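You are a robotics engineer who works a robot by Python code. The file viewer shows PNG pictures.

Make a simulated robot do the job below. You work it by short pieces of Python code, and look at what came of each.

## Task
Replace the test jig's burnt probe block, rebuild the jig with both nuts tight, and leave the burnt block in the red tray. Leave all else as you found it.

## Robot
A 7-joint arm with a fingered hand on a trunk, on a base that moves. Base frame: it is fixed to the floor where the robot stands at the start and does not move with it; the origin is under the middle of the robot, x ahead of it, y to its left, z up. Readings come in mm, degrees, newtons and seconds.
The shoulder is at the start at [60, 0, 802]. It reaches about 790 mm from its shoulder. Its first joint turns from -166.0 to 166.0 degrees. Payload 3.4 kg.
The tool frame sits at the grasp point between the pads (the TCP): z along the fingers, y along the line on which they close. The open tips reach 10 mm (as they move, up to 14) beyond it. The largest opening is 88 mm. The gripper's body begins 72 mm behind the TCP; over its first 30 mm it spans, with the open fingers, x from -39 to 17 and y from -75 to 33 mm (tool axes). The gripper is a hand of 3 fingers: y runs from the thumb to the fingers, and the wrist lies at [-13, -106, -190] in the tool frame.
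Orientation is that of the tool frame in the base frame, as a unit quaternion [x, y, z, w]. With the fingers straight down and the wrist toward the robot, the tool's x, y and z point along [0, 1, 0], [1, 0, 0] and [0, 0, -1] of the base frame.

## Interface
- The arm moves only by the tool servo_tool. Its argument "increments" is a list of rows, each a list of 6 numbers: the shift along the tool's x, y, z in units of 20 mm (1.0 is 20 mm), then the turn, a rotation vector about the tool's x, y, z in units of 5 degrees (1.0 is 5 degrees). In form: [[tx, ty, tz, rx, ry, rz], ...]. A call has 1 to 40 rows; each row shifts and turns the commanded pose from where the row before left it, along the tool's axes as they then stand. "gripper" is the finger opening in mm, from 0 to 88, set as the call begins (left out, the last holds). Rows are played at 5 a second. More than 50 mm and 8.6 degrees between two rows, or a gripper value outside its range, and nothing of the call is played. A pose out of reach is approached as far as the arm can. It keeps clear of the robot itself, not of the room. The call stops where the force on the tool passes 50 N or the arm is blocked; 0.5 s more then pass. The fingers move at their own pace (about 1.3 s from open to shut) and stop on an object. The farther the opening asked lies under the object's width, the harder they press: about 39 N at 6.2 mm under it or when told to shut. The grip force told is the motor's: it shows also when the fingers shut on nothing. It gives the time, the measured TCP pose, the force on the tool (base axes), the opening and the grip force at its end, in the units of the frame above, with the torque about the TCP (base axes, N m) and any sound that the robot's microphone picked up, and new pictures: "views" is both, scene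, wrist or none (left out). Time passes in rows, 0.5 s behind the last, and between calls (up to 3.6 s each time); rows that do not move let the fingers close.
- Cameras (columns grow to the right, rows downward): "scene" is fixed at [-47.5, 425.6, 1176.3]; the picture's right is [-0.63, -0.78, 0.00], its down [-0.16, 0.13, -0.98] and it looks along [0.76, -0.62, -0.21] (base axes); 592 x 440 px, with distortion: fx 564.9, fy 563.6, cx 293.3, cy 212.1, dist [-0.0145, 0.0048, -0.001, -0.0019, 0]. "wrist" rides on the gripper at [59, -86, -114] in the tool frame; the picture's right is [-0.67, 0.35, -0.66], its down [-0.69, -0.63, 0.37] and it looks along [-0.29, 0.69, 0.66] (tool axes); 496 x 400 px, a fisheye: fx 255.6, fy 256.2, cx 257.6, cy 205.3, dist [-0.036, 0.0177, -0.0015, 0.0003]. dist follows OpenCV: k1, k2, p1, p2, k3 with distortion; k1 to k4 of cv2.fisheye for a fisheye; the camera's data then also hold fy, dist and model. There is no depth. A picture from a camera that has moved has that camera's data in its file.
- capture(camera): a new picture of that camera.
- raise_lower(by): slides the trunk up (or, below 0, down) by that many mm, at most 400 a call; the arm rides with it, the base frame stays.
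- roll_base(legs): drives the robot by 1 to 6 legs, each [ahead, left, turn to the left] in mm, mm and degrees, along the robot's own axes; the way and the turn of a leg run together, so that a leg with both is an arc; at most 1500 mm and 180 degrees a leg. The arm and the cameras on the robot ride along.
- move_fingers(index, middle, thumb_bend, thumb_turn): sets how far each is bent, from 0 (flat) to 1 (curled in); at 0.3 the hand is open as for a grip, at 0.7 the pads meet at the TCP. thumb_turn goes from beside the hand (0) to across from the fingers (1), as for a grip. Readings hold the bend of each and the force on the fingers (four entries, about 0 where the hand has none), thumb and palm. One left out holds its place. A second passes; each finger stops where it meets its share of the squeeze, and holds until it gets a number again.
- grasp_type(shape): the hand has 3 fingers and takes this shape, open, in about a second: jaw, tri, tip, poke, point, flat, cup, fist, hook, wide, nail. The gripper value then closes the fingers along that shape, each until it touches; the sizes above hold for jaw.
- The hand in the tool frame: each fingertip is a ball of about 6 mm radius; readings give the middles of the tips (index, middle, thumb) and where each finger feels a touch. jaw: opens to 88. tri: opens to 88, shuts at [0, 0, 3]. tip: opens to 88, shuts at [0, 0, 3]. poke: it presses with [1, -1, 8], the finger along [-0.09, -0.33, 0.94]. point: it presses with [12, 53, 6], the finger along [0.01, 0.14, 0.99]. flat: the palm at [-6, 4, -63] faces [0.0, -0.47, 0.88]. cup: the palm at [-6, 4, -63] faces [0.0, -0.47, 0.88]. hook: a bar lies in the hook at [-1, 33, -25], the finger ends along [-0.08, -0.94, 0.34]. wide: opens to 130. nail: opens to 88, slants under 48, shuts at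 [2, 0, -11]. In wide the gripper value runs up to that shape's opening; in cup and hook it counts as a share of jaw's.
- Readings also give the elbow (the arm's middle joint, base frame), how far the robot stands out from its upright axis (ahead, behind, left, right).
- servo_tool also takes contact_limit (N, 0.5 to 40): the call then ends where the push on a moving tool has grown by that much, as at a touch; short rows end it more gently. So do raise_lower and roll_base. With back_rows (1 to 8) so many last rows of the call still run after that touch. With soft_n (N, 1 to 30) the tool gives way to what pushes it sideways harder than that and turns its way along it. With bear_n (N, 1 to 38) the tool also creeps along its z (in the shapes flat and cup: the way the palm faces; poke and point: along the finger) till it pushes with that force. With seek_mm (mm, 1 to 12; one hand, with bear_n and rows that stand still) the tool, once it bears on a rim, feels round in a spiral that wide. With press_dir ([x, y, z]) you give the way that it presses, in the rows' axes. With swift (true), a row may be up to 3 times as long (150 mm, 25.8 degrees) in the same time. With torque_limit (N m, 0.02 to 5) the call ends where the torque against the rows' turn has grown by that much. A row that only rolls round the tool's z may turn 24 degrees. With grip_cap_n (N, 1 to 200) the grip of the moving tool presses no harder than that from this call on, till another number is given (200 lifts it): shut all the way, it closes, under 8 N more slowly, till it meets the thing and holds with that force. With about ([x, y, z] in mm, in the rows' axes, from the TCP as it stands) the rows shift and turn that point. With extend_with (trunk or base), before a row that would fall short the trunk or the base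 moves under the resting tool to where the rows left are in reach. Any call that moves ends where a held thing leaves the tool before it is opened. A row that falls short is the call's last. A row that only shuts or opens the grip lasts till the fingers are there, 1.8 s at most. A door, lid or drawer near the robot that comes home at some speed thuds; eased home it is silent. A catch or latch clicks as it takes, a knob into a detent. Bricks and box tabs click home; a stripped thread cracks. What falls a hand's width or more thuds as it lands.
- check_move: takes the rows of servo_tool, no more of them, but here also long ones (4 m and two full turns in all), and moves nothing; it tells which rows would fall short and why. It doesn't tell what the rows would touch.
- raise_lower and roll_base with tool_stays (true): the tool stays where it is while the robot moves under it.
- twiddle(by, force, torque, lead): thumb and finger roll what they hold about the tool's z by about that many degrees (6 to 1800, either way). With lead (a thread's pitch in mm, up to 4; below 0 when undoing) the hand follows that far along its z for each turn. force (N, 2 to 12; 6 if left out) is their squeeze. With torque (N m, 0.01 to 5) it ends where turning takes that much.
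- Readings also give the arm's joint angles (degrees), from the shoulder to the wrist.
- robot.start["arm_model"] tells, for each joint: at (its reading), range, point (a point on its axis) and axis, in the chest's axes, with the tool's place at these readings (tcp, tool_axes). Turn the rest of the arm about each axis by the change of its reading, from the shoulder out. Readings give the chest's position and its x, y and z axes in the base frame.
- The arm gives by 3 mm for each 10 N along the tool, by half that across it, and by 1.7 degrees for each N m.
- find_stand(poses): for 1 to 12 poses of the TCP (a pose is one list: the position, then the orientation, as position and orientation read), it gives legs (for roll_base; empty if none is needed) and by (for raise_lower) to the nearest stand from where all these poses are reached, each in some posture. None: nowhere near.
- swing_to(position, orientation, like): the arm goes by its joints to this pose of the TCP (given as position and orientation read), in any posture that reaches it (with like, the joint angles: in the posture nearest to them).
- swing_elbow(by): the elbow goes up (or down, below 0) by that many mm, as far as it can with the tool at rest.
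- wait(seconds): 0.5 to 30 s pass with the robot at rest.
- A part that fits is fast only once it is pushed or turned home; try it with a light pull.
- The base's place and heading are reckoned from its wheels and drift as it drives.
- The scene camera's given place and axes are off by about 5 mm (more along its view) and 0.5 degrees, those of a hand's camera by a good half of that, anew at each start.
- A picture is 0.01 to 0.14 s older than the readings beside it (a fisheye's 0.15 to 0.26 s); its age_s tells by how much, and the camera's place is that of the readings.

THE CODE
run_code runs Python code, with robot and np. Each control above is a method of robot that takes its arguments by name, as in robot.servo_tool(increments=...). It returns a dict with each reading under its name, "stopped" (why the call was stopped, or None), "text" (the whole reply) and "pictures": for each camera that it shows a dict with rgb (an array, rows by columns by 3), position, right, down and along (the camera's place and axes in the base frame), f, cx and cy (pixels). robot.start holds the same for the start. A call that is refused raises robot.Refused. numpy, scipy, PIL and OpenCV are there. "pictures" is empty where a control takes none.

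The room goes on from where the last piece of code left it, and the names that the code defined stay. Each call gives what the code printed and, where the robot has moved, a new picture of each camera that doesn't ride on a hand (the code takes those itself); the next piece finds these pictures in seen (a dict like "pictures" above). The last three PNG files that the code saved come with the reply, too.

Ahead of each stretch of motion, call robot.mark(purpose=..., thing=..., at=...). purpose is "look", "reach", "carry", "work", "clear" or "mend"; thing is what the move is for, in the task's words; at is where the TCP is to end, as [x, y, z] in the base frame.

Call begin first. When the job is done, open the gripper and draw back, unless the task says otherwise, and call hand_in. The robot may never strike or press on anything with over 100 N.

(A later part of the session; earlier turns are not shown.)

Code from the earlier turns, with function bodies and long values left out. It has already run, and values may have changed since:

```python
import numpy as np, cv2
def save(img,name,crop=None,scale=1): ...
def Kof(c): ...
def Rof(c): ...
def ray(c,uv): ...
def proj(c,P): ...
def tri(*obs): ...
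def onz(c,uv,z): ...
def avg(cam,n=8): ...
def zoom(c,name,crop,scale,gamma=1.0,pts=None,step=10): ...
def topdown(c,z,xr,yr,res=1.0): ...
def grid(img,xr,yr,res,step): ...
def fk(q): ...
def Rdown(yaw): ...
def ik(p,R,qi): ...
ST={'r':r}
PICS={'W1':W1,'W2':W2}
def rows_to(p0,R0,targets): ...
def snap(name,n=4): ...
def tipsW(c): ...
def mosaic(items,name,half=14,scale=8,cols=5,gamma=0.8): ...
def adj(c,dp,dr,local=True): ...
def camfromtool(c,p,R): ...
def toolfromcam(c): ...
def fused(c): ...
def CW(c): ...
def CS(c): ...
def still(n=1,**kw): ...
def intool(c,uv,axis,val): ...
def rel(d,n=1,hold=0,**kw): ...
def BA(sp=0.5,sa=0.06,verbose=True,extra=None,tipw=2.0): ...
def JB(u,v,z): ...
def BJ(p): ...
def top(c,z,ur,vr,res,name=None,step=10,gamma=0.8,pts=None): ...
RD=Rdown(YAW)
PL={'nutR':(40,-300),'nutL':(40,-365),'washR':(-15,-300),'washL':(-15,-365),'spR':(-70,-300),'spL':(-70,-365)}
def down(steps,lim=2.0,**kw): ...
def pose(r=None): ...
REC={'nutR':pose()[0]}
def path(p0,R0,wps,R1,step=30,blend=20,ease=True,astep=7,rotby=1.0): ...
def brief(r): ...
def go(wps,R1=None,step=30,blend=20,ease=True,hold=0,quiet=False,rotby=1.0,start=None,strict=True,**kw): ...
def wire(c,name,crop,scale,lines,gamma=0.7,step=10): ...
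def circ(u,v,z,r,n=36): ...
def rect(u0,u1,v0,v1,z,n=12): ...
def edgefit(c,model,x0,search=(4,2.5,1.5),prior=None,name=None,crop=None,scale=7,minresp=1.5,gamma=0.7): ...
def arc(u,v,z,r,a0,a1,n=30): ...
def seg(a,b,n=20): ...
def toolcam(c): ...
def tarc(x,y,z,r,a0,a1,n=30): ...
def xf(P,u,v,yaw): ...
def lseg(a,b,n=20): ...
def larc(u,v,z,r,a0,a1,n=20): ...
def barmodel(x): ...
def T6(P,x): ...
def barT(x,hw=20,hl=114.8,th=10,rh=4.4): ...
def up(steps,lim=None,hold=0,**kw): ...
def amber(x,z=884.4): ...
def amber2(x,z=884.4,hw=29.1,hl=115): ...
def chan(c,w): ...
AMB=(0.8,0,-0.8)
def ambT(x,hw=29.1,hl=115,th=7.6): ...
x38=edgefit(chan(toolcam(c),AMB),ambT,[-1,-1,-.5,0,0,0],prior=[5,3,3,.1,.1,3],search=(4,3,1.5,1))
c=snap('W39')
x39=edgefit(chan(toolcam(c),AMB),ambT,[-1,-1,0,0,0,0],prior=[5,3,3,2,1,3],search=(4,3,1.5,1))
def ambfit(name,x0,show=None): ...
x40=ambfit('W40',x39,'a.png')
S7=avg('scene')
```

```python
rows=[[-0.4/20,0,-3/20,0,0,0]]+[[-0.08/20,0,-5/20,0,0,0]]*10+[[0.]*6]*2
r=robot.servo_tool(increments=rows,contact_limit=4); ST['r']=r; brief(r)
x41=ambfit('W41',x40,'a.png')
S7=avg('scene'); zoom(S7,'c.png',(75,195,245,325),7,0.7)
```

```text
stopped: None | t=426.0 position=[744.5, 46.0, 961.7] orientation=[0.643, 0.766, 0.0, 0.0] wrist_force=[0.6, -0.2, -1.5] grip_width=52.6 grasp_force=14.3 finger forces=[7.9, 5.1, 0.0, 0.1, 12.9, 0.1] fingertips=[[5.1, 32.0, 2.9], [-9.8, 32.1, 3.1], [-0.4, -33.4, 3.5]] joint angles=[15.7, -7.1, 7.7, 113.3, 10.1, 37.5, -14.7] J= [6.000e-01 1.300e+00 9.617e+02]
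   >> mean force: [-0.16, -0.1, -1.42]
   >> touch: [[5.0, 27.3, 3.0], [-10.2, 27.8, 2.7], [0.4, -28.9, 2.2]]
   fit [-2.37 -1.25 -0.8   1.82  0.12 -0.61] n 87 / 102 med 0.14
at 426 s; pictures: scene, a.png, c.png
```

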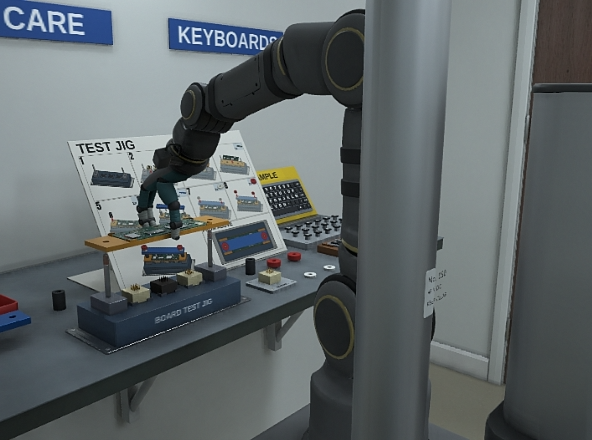

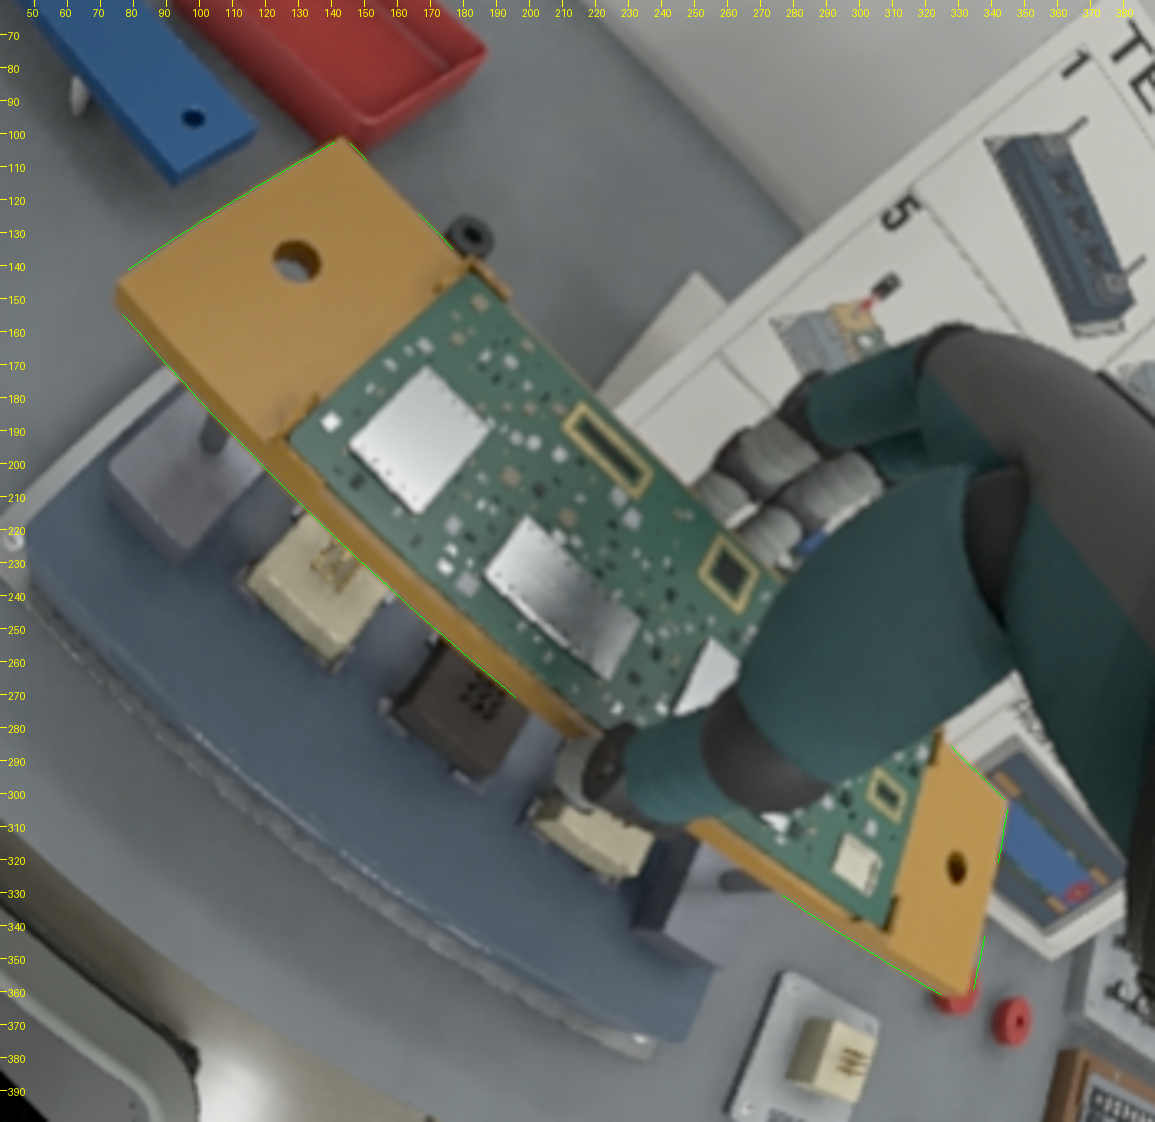

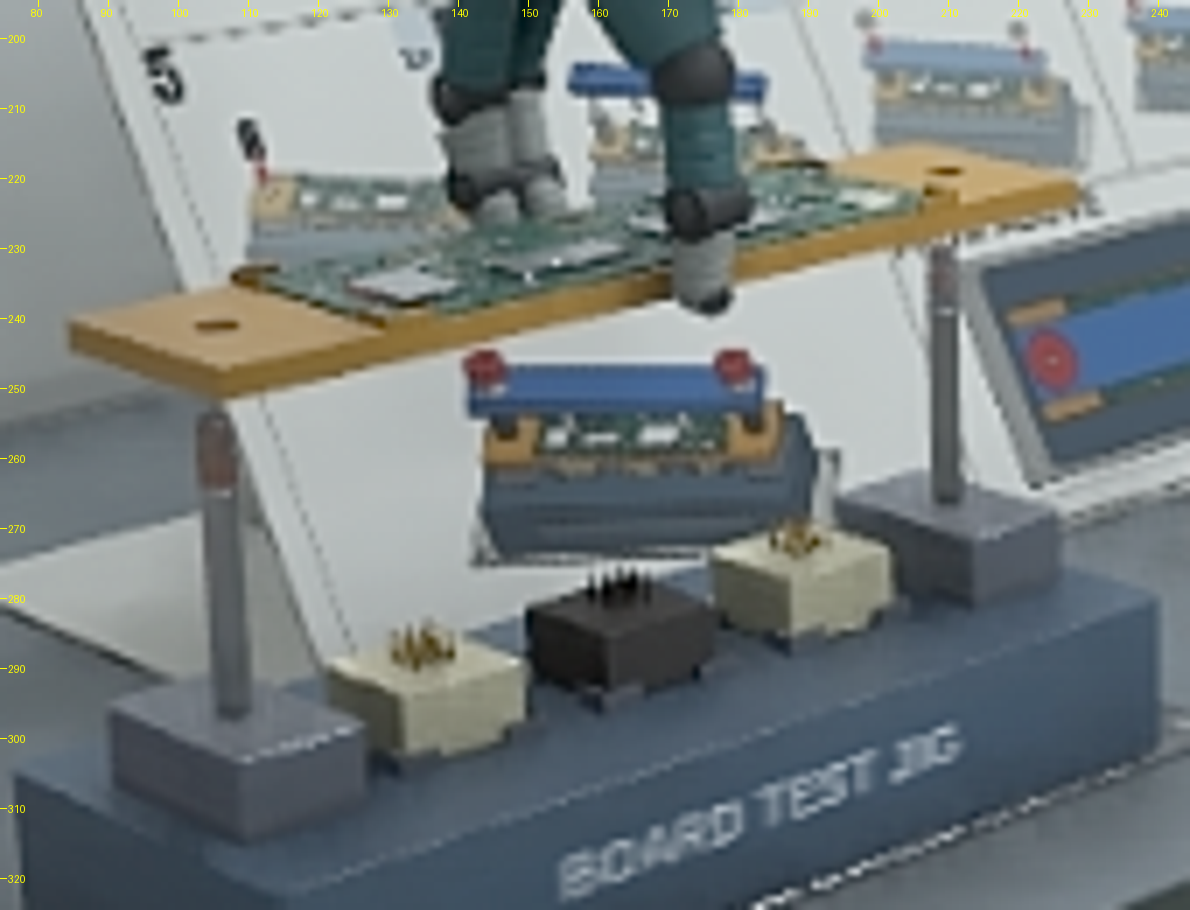

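```python
go([JB(0,0,985),JB(*PL['amber'],980),JB(*PL['amber'],841)],RD,step=24,blend=45)
r=down([4,3]+[1]*12,2.5)
r=still(1)
x42=ambfit('W42',x41,'a.png'); print(BJ(pose()[0]))
```

```text
stopped: None | t=431.7 position=[669.7, 335.4, 839.6] orientation=[0.644, 0.765, 0.003, 0.002] wrist_force=[0.8, -0.2, -2.2] grip_width=52.1 grasp_force=13.7 finger forces=[8.2, 5.1, 0.1, 0.0, 13.2, 0.0] fingertips=[[5.1, 32.0, 2.9], [-8.8, 31.2, 2.9], [-0.4, -33.4, 3.5]] joint angles=[-8.6, 20.3, 39.0, 109.4, -62.5, 41.6, 86.1] J= [-22.7 299.3 839.6]
   >> touch: [[4.7, 28.4, 3.4], [-9.0, 27.8, 3.2], [0.8, -30.5, 3.0]]
   err [ 3.1 -1.4 -0.9] ang [ 0.11 -0.4  -0.2 ] J [-22.2 298.1 840.1]
stopped: stopped in row 8: the force on the tool changed by as much as was asked; the commanded pose now lies on the row's line, as far along as the tool got | t=433.9 position=[669.8, 335.9, 830.1] orientation=[0.644, 0.765, 0.003, 0.002] wrist_force=[-0.3, 0.5, 0.2] grip_width=51.9 grasp_force=13.6 finger forces=[8.1, 5.9, 0.0, 0.1, 13.4, 0.0] fingertips=[[5.1, 32.0, 2.9], [-8.8, 31.2, 2.9], [-0.4, -33.4, 3.5]] joint angles=[-9.6, 21.4, 37.9, 109.9, -64.6, 41.0, 88.4] J= [-22.5 299.8 830.1]
   >> touch: [[4.3, 27.9, 2.9], [-9.1, 28.6, 4.7], [-0.3, -29.6, 2.9]]
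stopped: None | t=434.1 position=[669.8, 335.9, 830.2] orientation=[0.644, 0.765, 0.003, 0.002] wrist_force=[-0.5, 0.7, -0.9] grip_width=51.9 grasp_force=13.9 finger forces=[8.1, 5.8, 0.0, 0.0, 13.5, 0.0] fingertips=[[5.1, 32.0, 2.9], [-8.8, 31.2, 2.9], [-0.4, -33.4, 3.5]] joint angles=[-9.6, 21.5, 37.9, 109.8, -64.6, 41.0, 88.3] J= [-22.5 299.8 830.2]
   >> mean force: [-0.03, -0.47, -0.61]
   >> touch: [[5.1, 27.8, 2.8], [-8.9, 27.8, 4.0], [-0.6, -30.3, 3.3]]
   fit [-1.29 -1.07  0.3   0.6   0.18 -0.08] n 102 / 102 med 0.09
[-22.3 299.1 830.3]
at 434 s; pictures: scene, a.png
```

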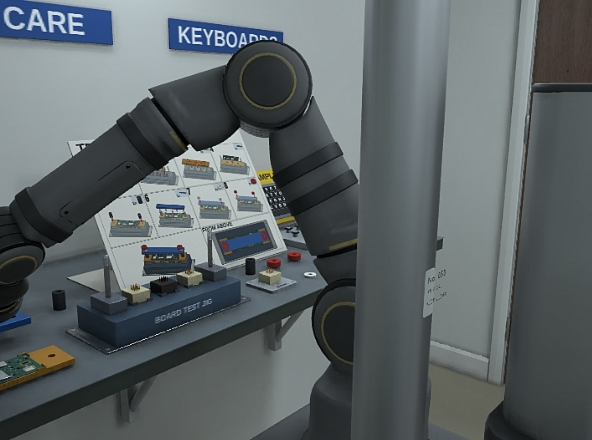

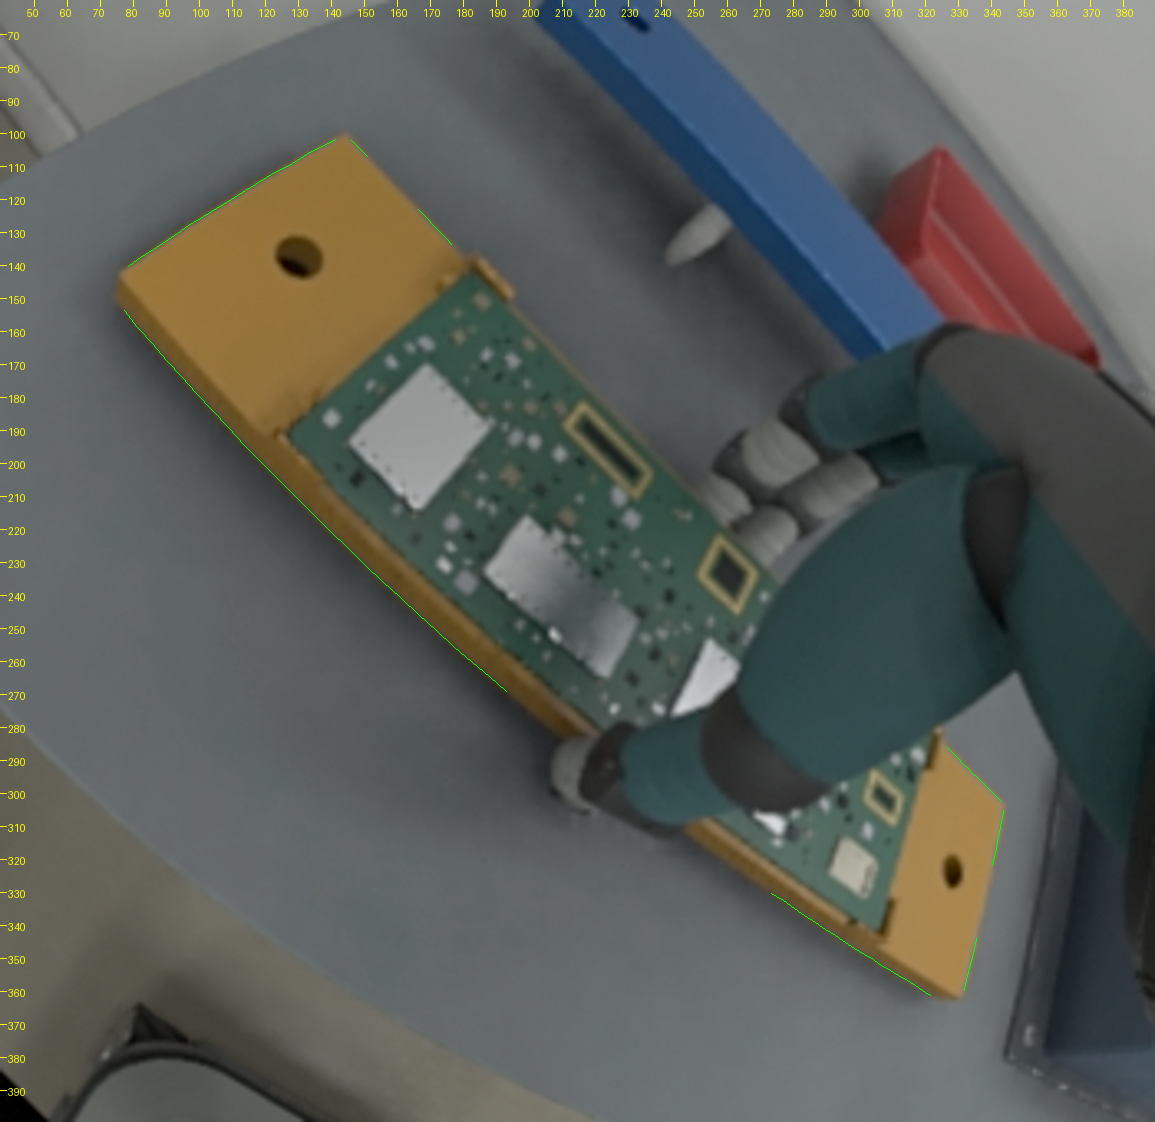

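```python
p,R=pose(); REC['amber']=p
robot.mark(purpose='clear',thing='amber plate with its board',at=(p+[0,0,40]).tolist())
still(2,gripper=68)
x43=ambfit('W43',np.array(x42)+[0,0,2,0,0,0],'a.png')
```

```text
stopped: None | t=435.5 position=[669.9, 335.9, 830.5] orientation=[0.644, 0.765, 0.003, 0.002] wrist_force=[0.3, -0.7, -0.2] grip_width=68.9 grasp_force=0.0 finger forces=[0.0, 0.1, 0.0, 0.0, 0.1, 0.1] fingertips=[[5.0, 40.4, 3.9], [-9.2, 39.6, 3.8], [-0.3, -40.7, 3.3]] joint angles=[-9.5, 21.4, 38.0, 109.8, -64.5, 41.0, 88.2] J= [-22.4 299.8 830.5]
   >> mean force: [-0.07, 0.0, -0.41]
   fit [-1.15 -1.52  4.46  0.88 -0.11  0.01] n 102 / 102 med 0.09
at 436 s; pictures: scene, a.png
```

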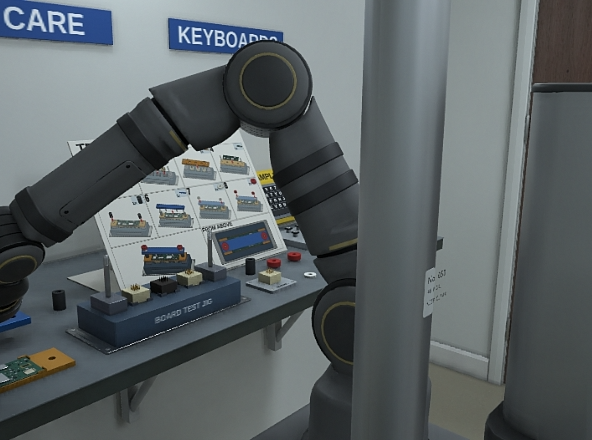

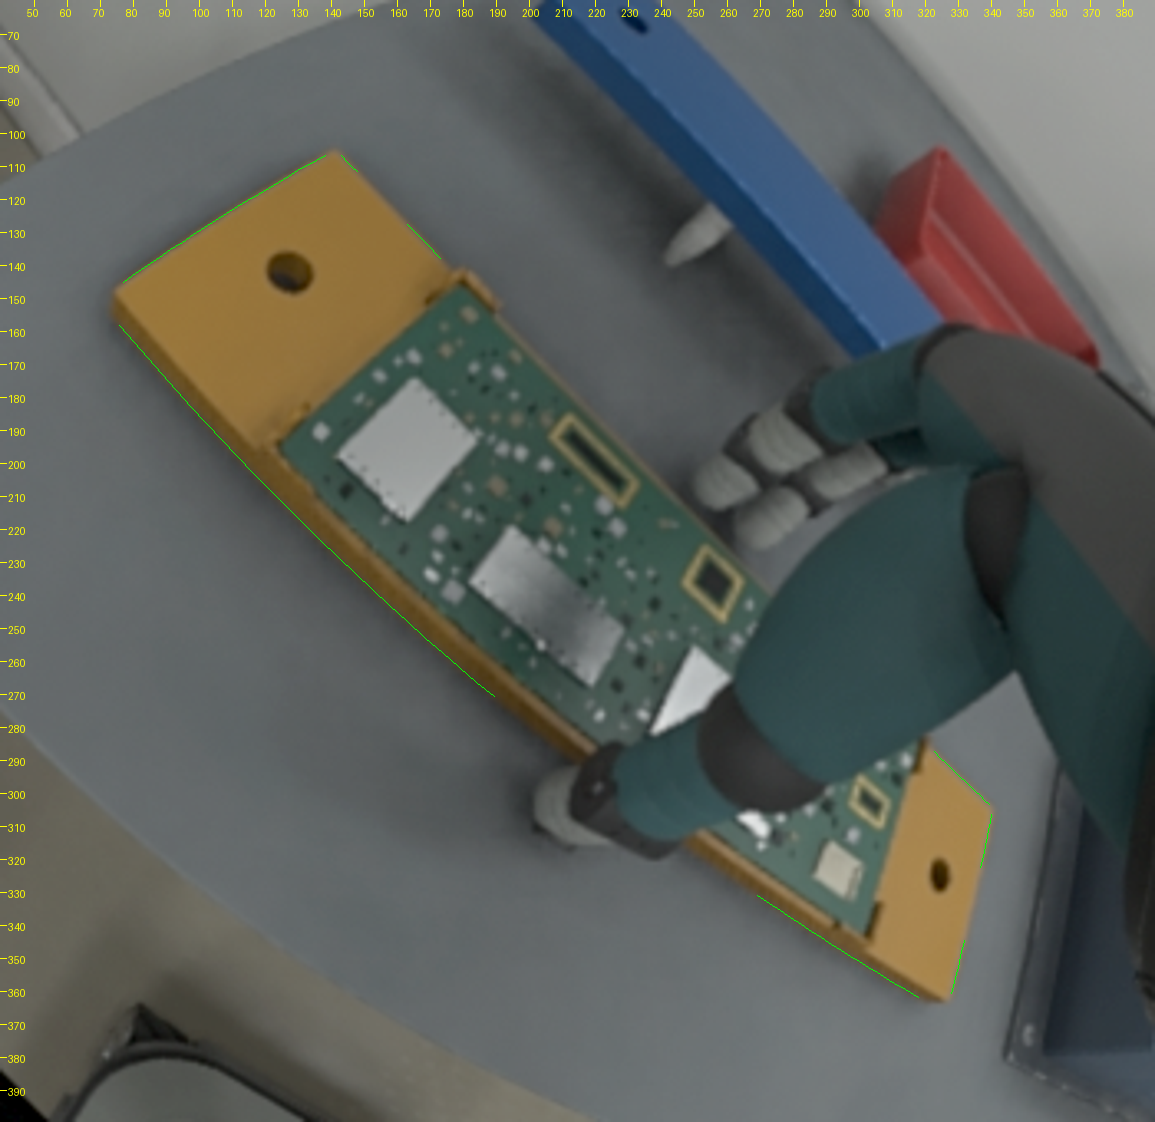

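```python
p,R=pose()
robot.mark(purpose='reach',thing='burnt probe block',at=JB(0,0,873).tolist())
go([p+[0,0,150],JB(0,0,985),JB(0,0,905)],RD,step=32,blend=45,hold=3)
c=snap('W44'); cc=CW(c)
zoom(c,'a.png',(90,140,340,370),5,0.7)
top(cc,876,(-45,45),(-125,125),0.2,'b.png',10)
S7=avg('scene'); wire(CS(S7),'c.png',(110,240,220,320),10,[rect(-15,15,-15,15,876),rect(-15,15,-15,15,858),rect(-15,15,35,65,876),rect(-42,42,-122,122,858)])
```

```text
stopped: None | t=440.0 position=[743.7, 43.7, 906.2] orientation=[0.644, 0.765, -0.001, 0.002] wrist_force=[-0.2, 0.9, 0.1] grip_width=68.9 grasp_force=0.0 finger forces=[0.0, 0.0, 0.0, 0.1, 0.0, 0.1] fingertips=[[5.0, 40.4, 3.9], [-9.2, 39.6, 3.8], [-0.3, -40.7, 3.3]] joint angles=[14.2, -3.9, 6.3, 120.9, 12.2, 26.8, -17.8] J= [-6.000e-01 -8.000e-01  9.062e+02]
   >> mean force: [-0.03, -0.29, -0.22]
   err [-0.3 -1.   0.1] ang [-0.24 -0.1  -0.21] J [-5.000e-01 -9.000e-01  9.051e+02]
at 440 s; pictures: scene, a.png, b.png, c.png
```

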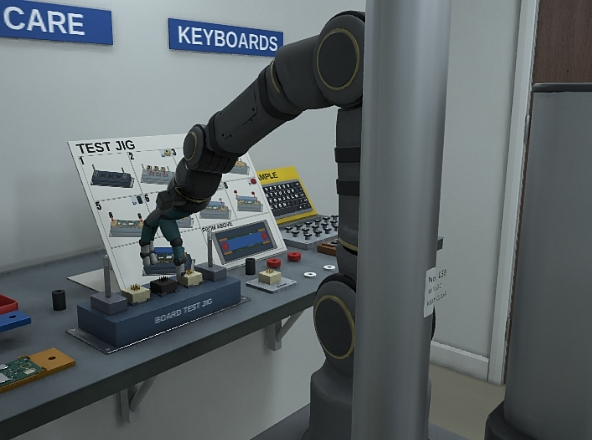

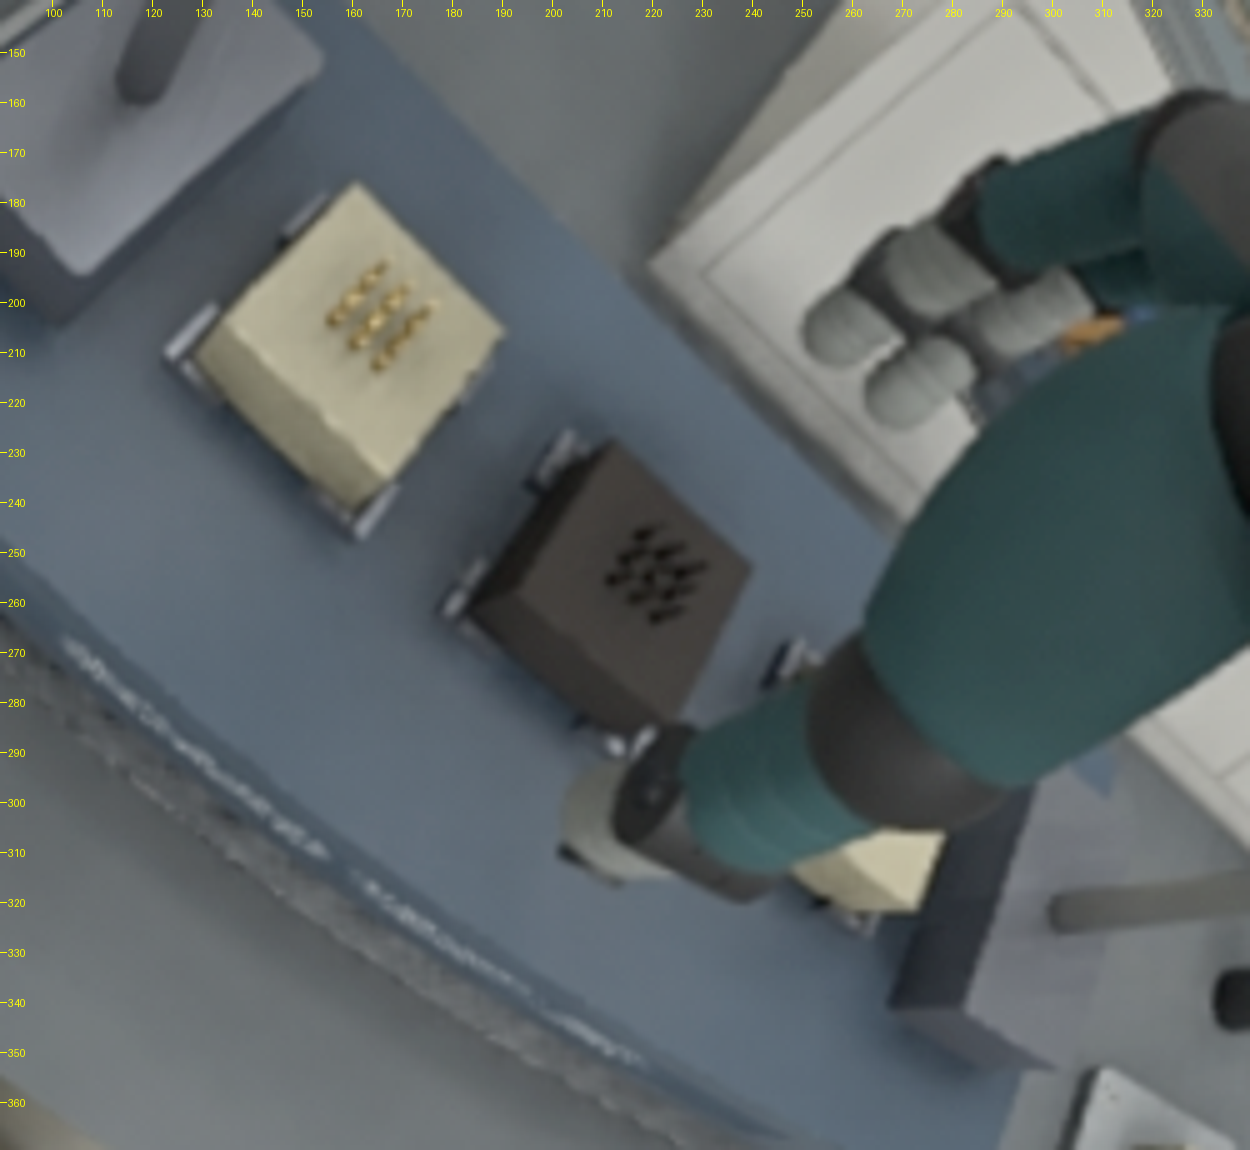

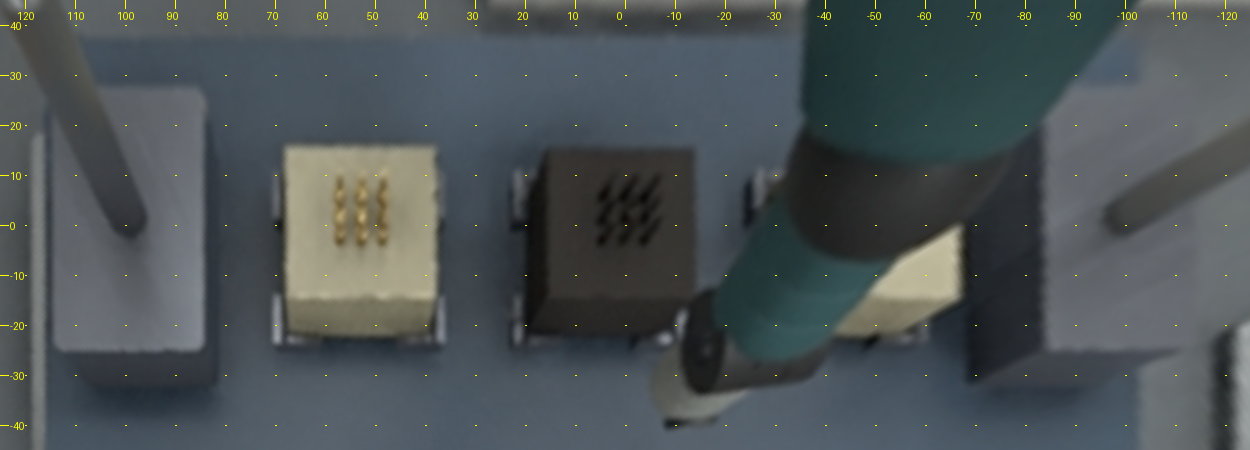

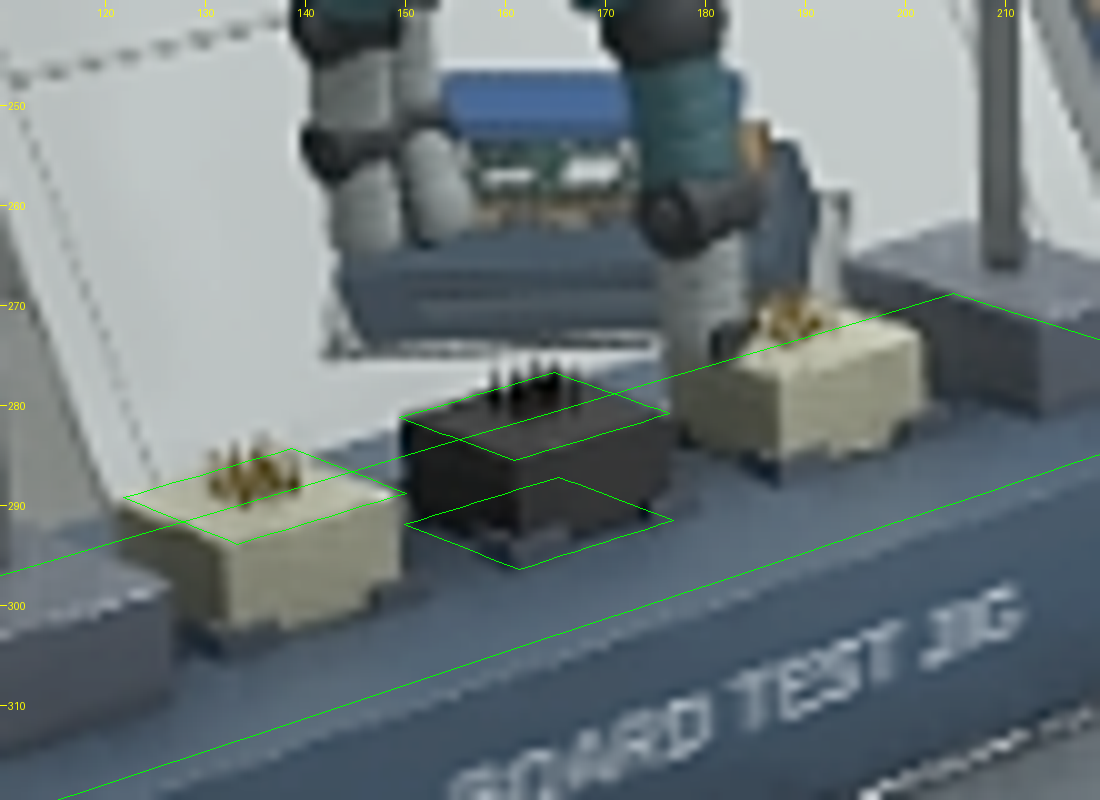

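```python
def sq(u,v,yaw,z,h=15,sides='fblr',m=2):
    S={'f':lseg((-h,-h+m,z),(-h,h-m,z),12),'b':lseg((h,-h+m,z),(h,h-m,z),12),'l':lseg((-h+m,h,z),(h-m,h,z),12),'r':lseg((-h+m,-h,z),(h-m,-h,z),12)}
    return [xf(S[k],u,v,yaw) for k in sides]
xg=edgefit(cc,lambda x:sq(x[0],x[1],x[2],876.5,x[3],'fblr'),[0.5,52.5,0,15],search=(2,1.5,1))
xk=edgefit(cc,lambda x:sq(x[0],x[1],x[2],876.5,x[3],'fblr'),[0.5,0.6,0,15],search=(2,1.5,1),name='a.png')
w=JB(xk[0]+0.5,xk[1]+1,875)
go([[w[0],w[1],890],w],RD,step=10,hold=0,gripper=48)
r=still(3,gripper=0,grip_cap_n=10)
c=snap('W45'); zoom(c,'b.png',(130,160,320,330),6,0.7)
assert 20<r['grip_width']<29
robot.mark(purpose='carry',thing='burnt probe block',at=JB(200,235,838).tolist())
r=up([2,3,5,5,5],6,hold=2)
c=snap('W46'); zoom(c,'c.png',(130,160,320,330),6,0.7)
```

```text
fit [ 0.25 52.91  0.21 15.07] n 48 / 48 med 0.1
   fit [ 0.15  0.96  0.18 14.9 ] n 47 / 48 med 0.12
stopped: None | t=441.8 position=[744.0, 48.2, 875.4] orientation=[0.64, 0.768, -0.001, -0.003] wrist_force=[0.9, 0.9, 0.3] grip_width=47.3 grasp_force=0.0 finger forces=[0.0, 0.0, 0.1, 0.0, 0.0, 0.1] fingertips=[[5.6, 29.9, 2.9], [-10.4, 30.0, 2.8], [0.7, -29.7, 3.0]] joint angles=[13.6, -0.7, 6.3, 123.2, 14.8, 21.9, -20.7] J= [4.000e-01 3.600e+00 8.754e+02]
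   err [0.2 0.6 0.6] ang [0.13 0.35 0.37] J [  1.    2.5 875.6]
stopped: None | t=443.7 position=[744.2, 48.3, 875.6] orientation=[0.64, 0.768, -0.001, -0.003] wrist_force=[0.3, 0.9, 1.1] grip_width=24.5 grasp_force=10.0 finger forces=[6.7, 3.4, 0.0, 0.0, 9.5, 0.0] fingertips=[[3.3, 17.1, 3.0], [-10.0, 18.0, 2.8], [-0.7, -20.0, 2.0]] joint angles=[13.6, -0.7, 6.3, 123.2, 14.8, 21.9, -20.7] J= [7.000e-01 3.700e+00 8.756e+02]
   >> mean force: [0.24, -0.09, 0.11]
   >> touch: [[4.5, 13.4, 2.3], [-10.2, 14.5, 2.9], [-0.5, -15.5, 2.6]]
stopped: None | t=446.2 position=[745.2, 49.3, 894.6] orientation=[0.64, 0.768, -0.001, -0.003] wrist_force=[0.1, 0.2, -0.3] grip_width=24.0 grasp_force=10.2 finger forces=[6.5, 3.3, 0.1, 0.0, 9.9, 0.0] fingertips=[[3.3, 17.1, 3.0], [-10.0, 16.8, 3.6], [0.5, -21.6, 2.4]] joint angles=[13.6, -2.6, 6.4, 121.2, 12.9, 25.6, -18.3] J= [  1.8   4.5 894.6]
   >> mean force: [-0.02, 0.0, -0.01]
   >> touch: [[4.0, 13.6, 2.3], [-10.7, 12.1, 3.7], [0.5, -16.4, 3.4]]
at 446 s; pictures: scene, a.png, b.png, c.png
```

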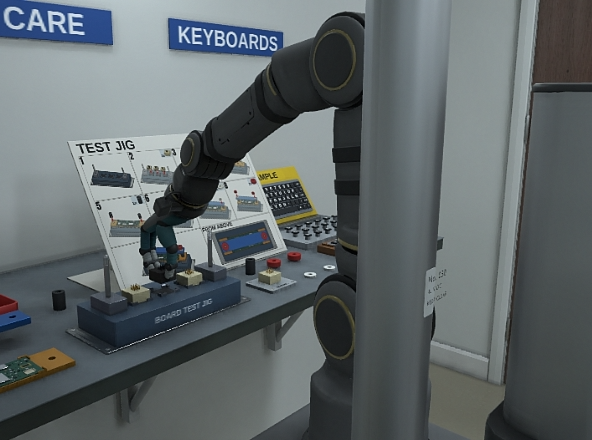

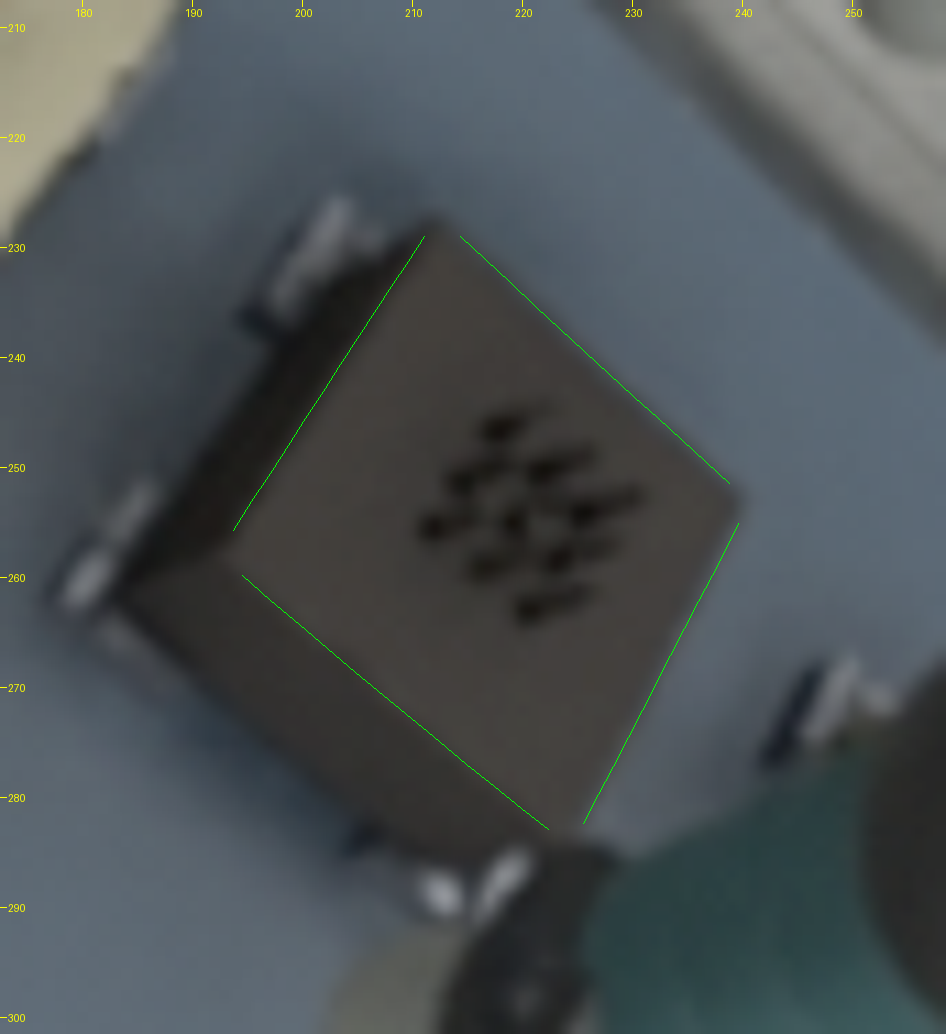

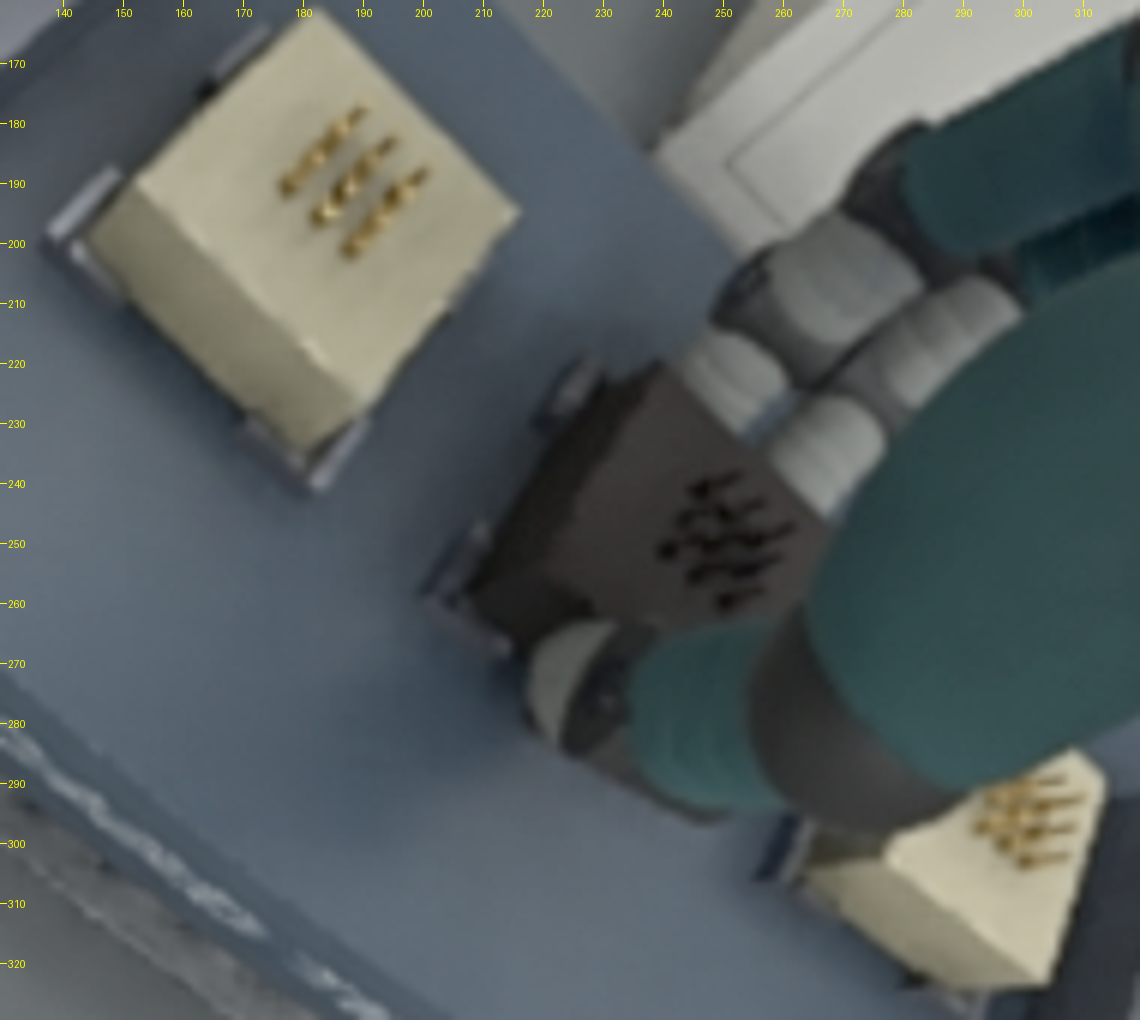

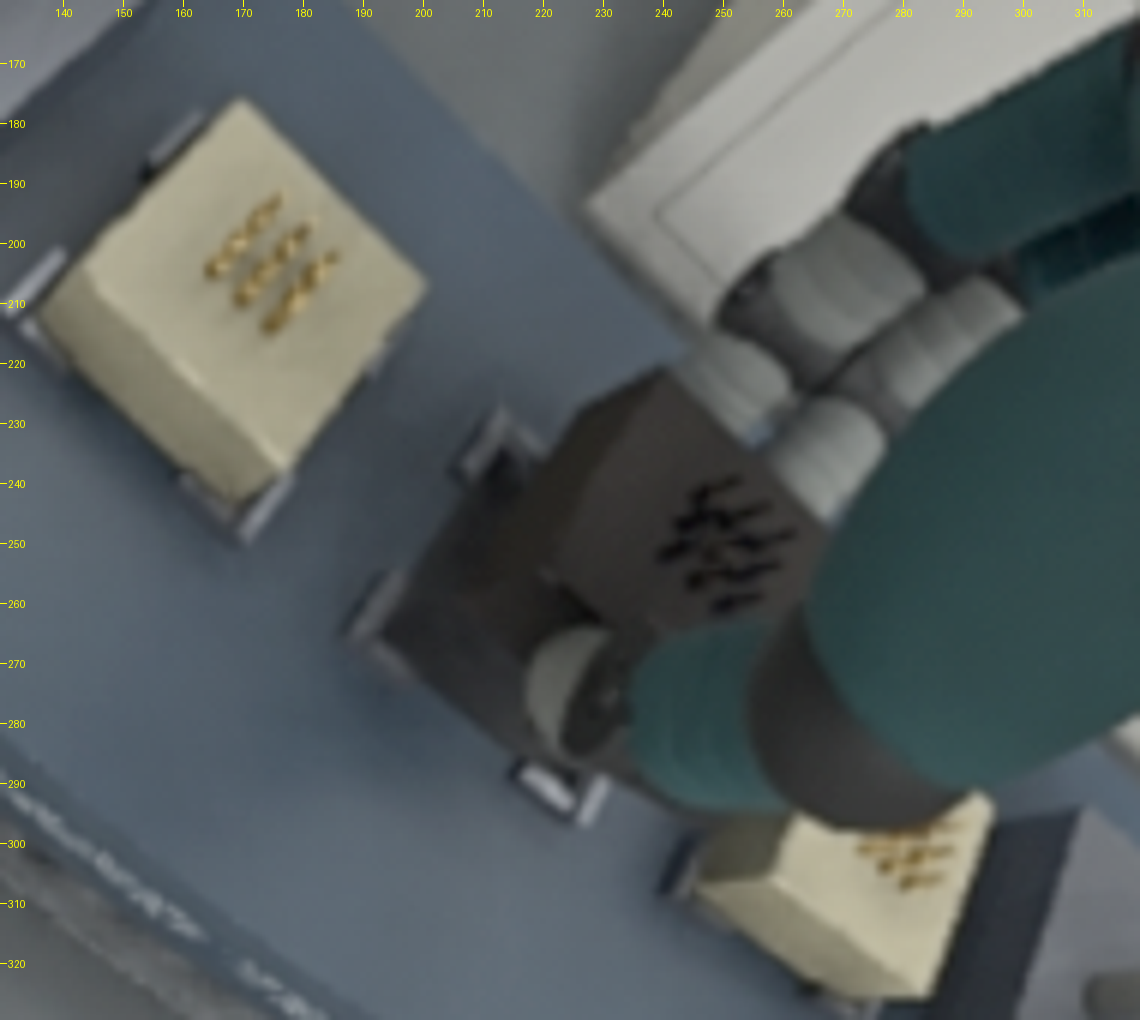

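```python
for a,b in [((181.5,55),(106,13)),((238.5,107.5),(146.5,47.5)),((210.5,136),(104.5,63.5)),((143,73.5),(66,24.5))]:
    print(BJ(tri((CW(PICS['W29']),a),(CW(PICS['W34']),b))[0]))
go([JB(0,0,985),JB(200,235,965),JB(200,235,858)],RD,step=30,blend=50,hold=2)
c=snap('W47'); zoom(c,'a.png',(0,0,496,400),2.5,0.8,step=20)
```

```text
[239.  298.8 848. ]
[247.5 174.3 848.4]
[149.3 168.5 850.6]
[146.2 291.1 847.8]
stopped: None | t=451.2 position=[901.4, 313.1, 856.3] orientation=[0.644, 0.765, 0.002, 0.001] wrist_force=[-0.8, -0.1, -0.1] grip_width=22.4 grasp_force=9.8 finger forces=[6.0, 3.7, 0.0, 0.0, 9.7, 0.0] fingertips=[[5.0, 16.4, 4.4], [-10.0, 16.8, 3.6], [-1.3, -20.3, 3.6]] joint angles=[-16.1, 53.9, 12.3, 47.5, -30.0, 46.6, 33.8] J= [201.6 237.  856.3]
   >> mean force: [0.11, 0.0, -0.32]
   >> touch: [[5.9, 14.2, 4.2], [-10.3, 13.8, 2.8], [-0.7, -15.7, 3.3]]
   err [ 1.5  0.7 -2. ] ang [ 0.07 -0.19 -0.18] J [201.6 235.5 856. ]
at 451 s; pictures: scene, a.png
```

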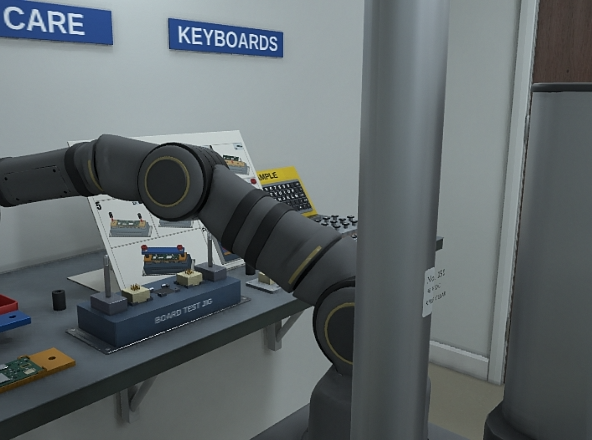

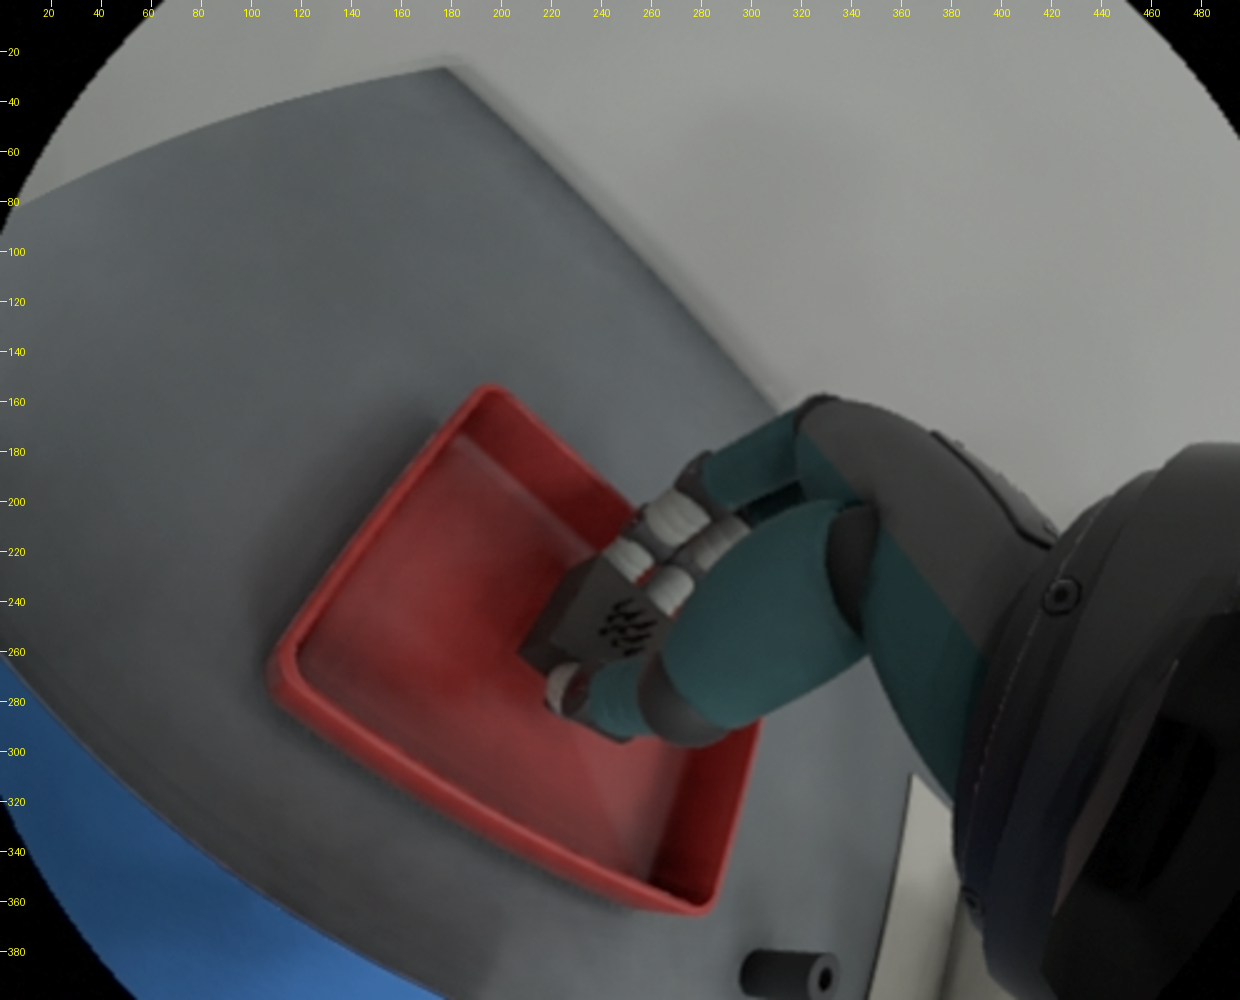

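```python
rows=[[0,-2/20,4/20,0,0,0],[0,-2/20,4/20,0,0,0],[0,-1/20,4/20,0,0,0],[0,0,3/20,0,0,0]]+[[0,0,1/20,0,0,0]]*10
r=robot.servo_tool(increments=rows,contact_limit=2); ST['r']=r; brief(r)
assert r['stopped']
p,R=pose()
robot.mark(purpose='clear',thing='burnt probe block',at=(p+[0,0,60]).tolist())
still(2,gripper=42)
c=snap('W48'); zoom(c,'a.png',(100,130,330,380),4,0.8,step=20)
for n in ['W10','W35','W8']:
    xq=edgefit(CW(PICS[n]),lambda x:sq(x[0],x[1],x[2],x[3],15,'fblr'),[-28,-221,0,840],search=(6,4,2,1),name='b.png' if n=='W35' else None)
```

```text
stopped: stopped in row 10: the force on the tool changed by as much as was asked; the commanded pose now lies on the row's line, as far along as the tool got | t=453.6 position=[894.5, 309.4, 839.4] orientation=[0.644, 0.765, 0.002, 0.001] wrist_force=[0.6, -0.6, 0.1] grip_width=23.2 grasp_force=10.7 finger forces=[6.9, 3.5, 0.0, 0.0, 10.3, 0.1] fingertips=[[5.0, 16.4, 4.4], [-8.4, 18.6, 3.8], [0.5, -20.0, 3.4]] joint angles=[-16.2, 52.1, 11.1, 53.4, -30.7, 42.7, 36.3] J= [194.1 234.6 839.4]
   >> touch: [[4.8, 13.8, 4.3], [-8.8, 14.8, 2.2], [0.1, -16.0, 2.1]]
stopped: None | t=455.2 position=[894.6, 309.5, 839.5] orientation=[0.644, 0.765, 0.002, 0.001] wrist_force=[0.4, -0.1, -0.2] grip_width=39.3 grasp_force=0.2 finger forces=[0.0, 0.0, 0.2, 0.0, 0.0, 0.0] fingertips=[[4.2, 26.4, 4.1], [-8.9, 27.3, 3.7], [0.0, -27.7, 3.0]] joint angles=[-16.2, 52.1, 11.1, 53.4, -30.7, 42.8, 36.2] J= [194.2 234.7 839.5]
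   >> mean force: [0.02, 0.03, -0.05]
   fit [-2.4260e+01 -2.1942e+02 -9.0000e-02  8.4087e+02] n 48 / 48 med 0.1
   fit [-2.5560e+01 -2.1981e+02 -1.3000e-01  8.4181e+02] n 48 / 48 med 0.12
   fit [-2.5410e+01 -2.1869e+02  6.0000e-02  8.4242e+02] n 47 / 48 med 0.09
at 455 s; pictures: scene, a.png, b.png
```

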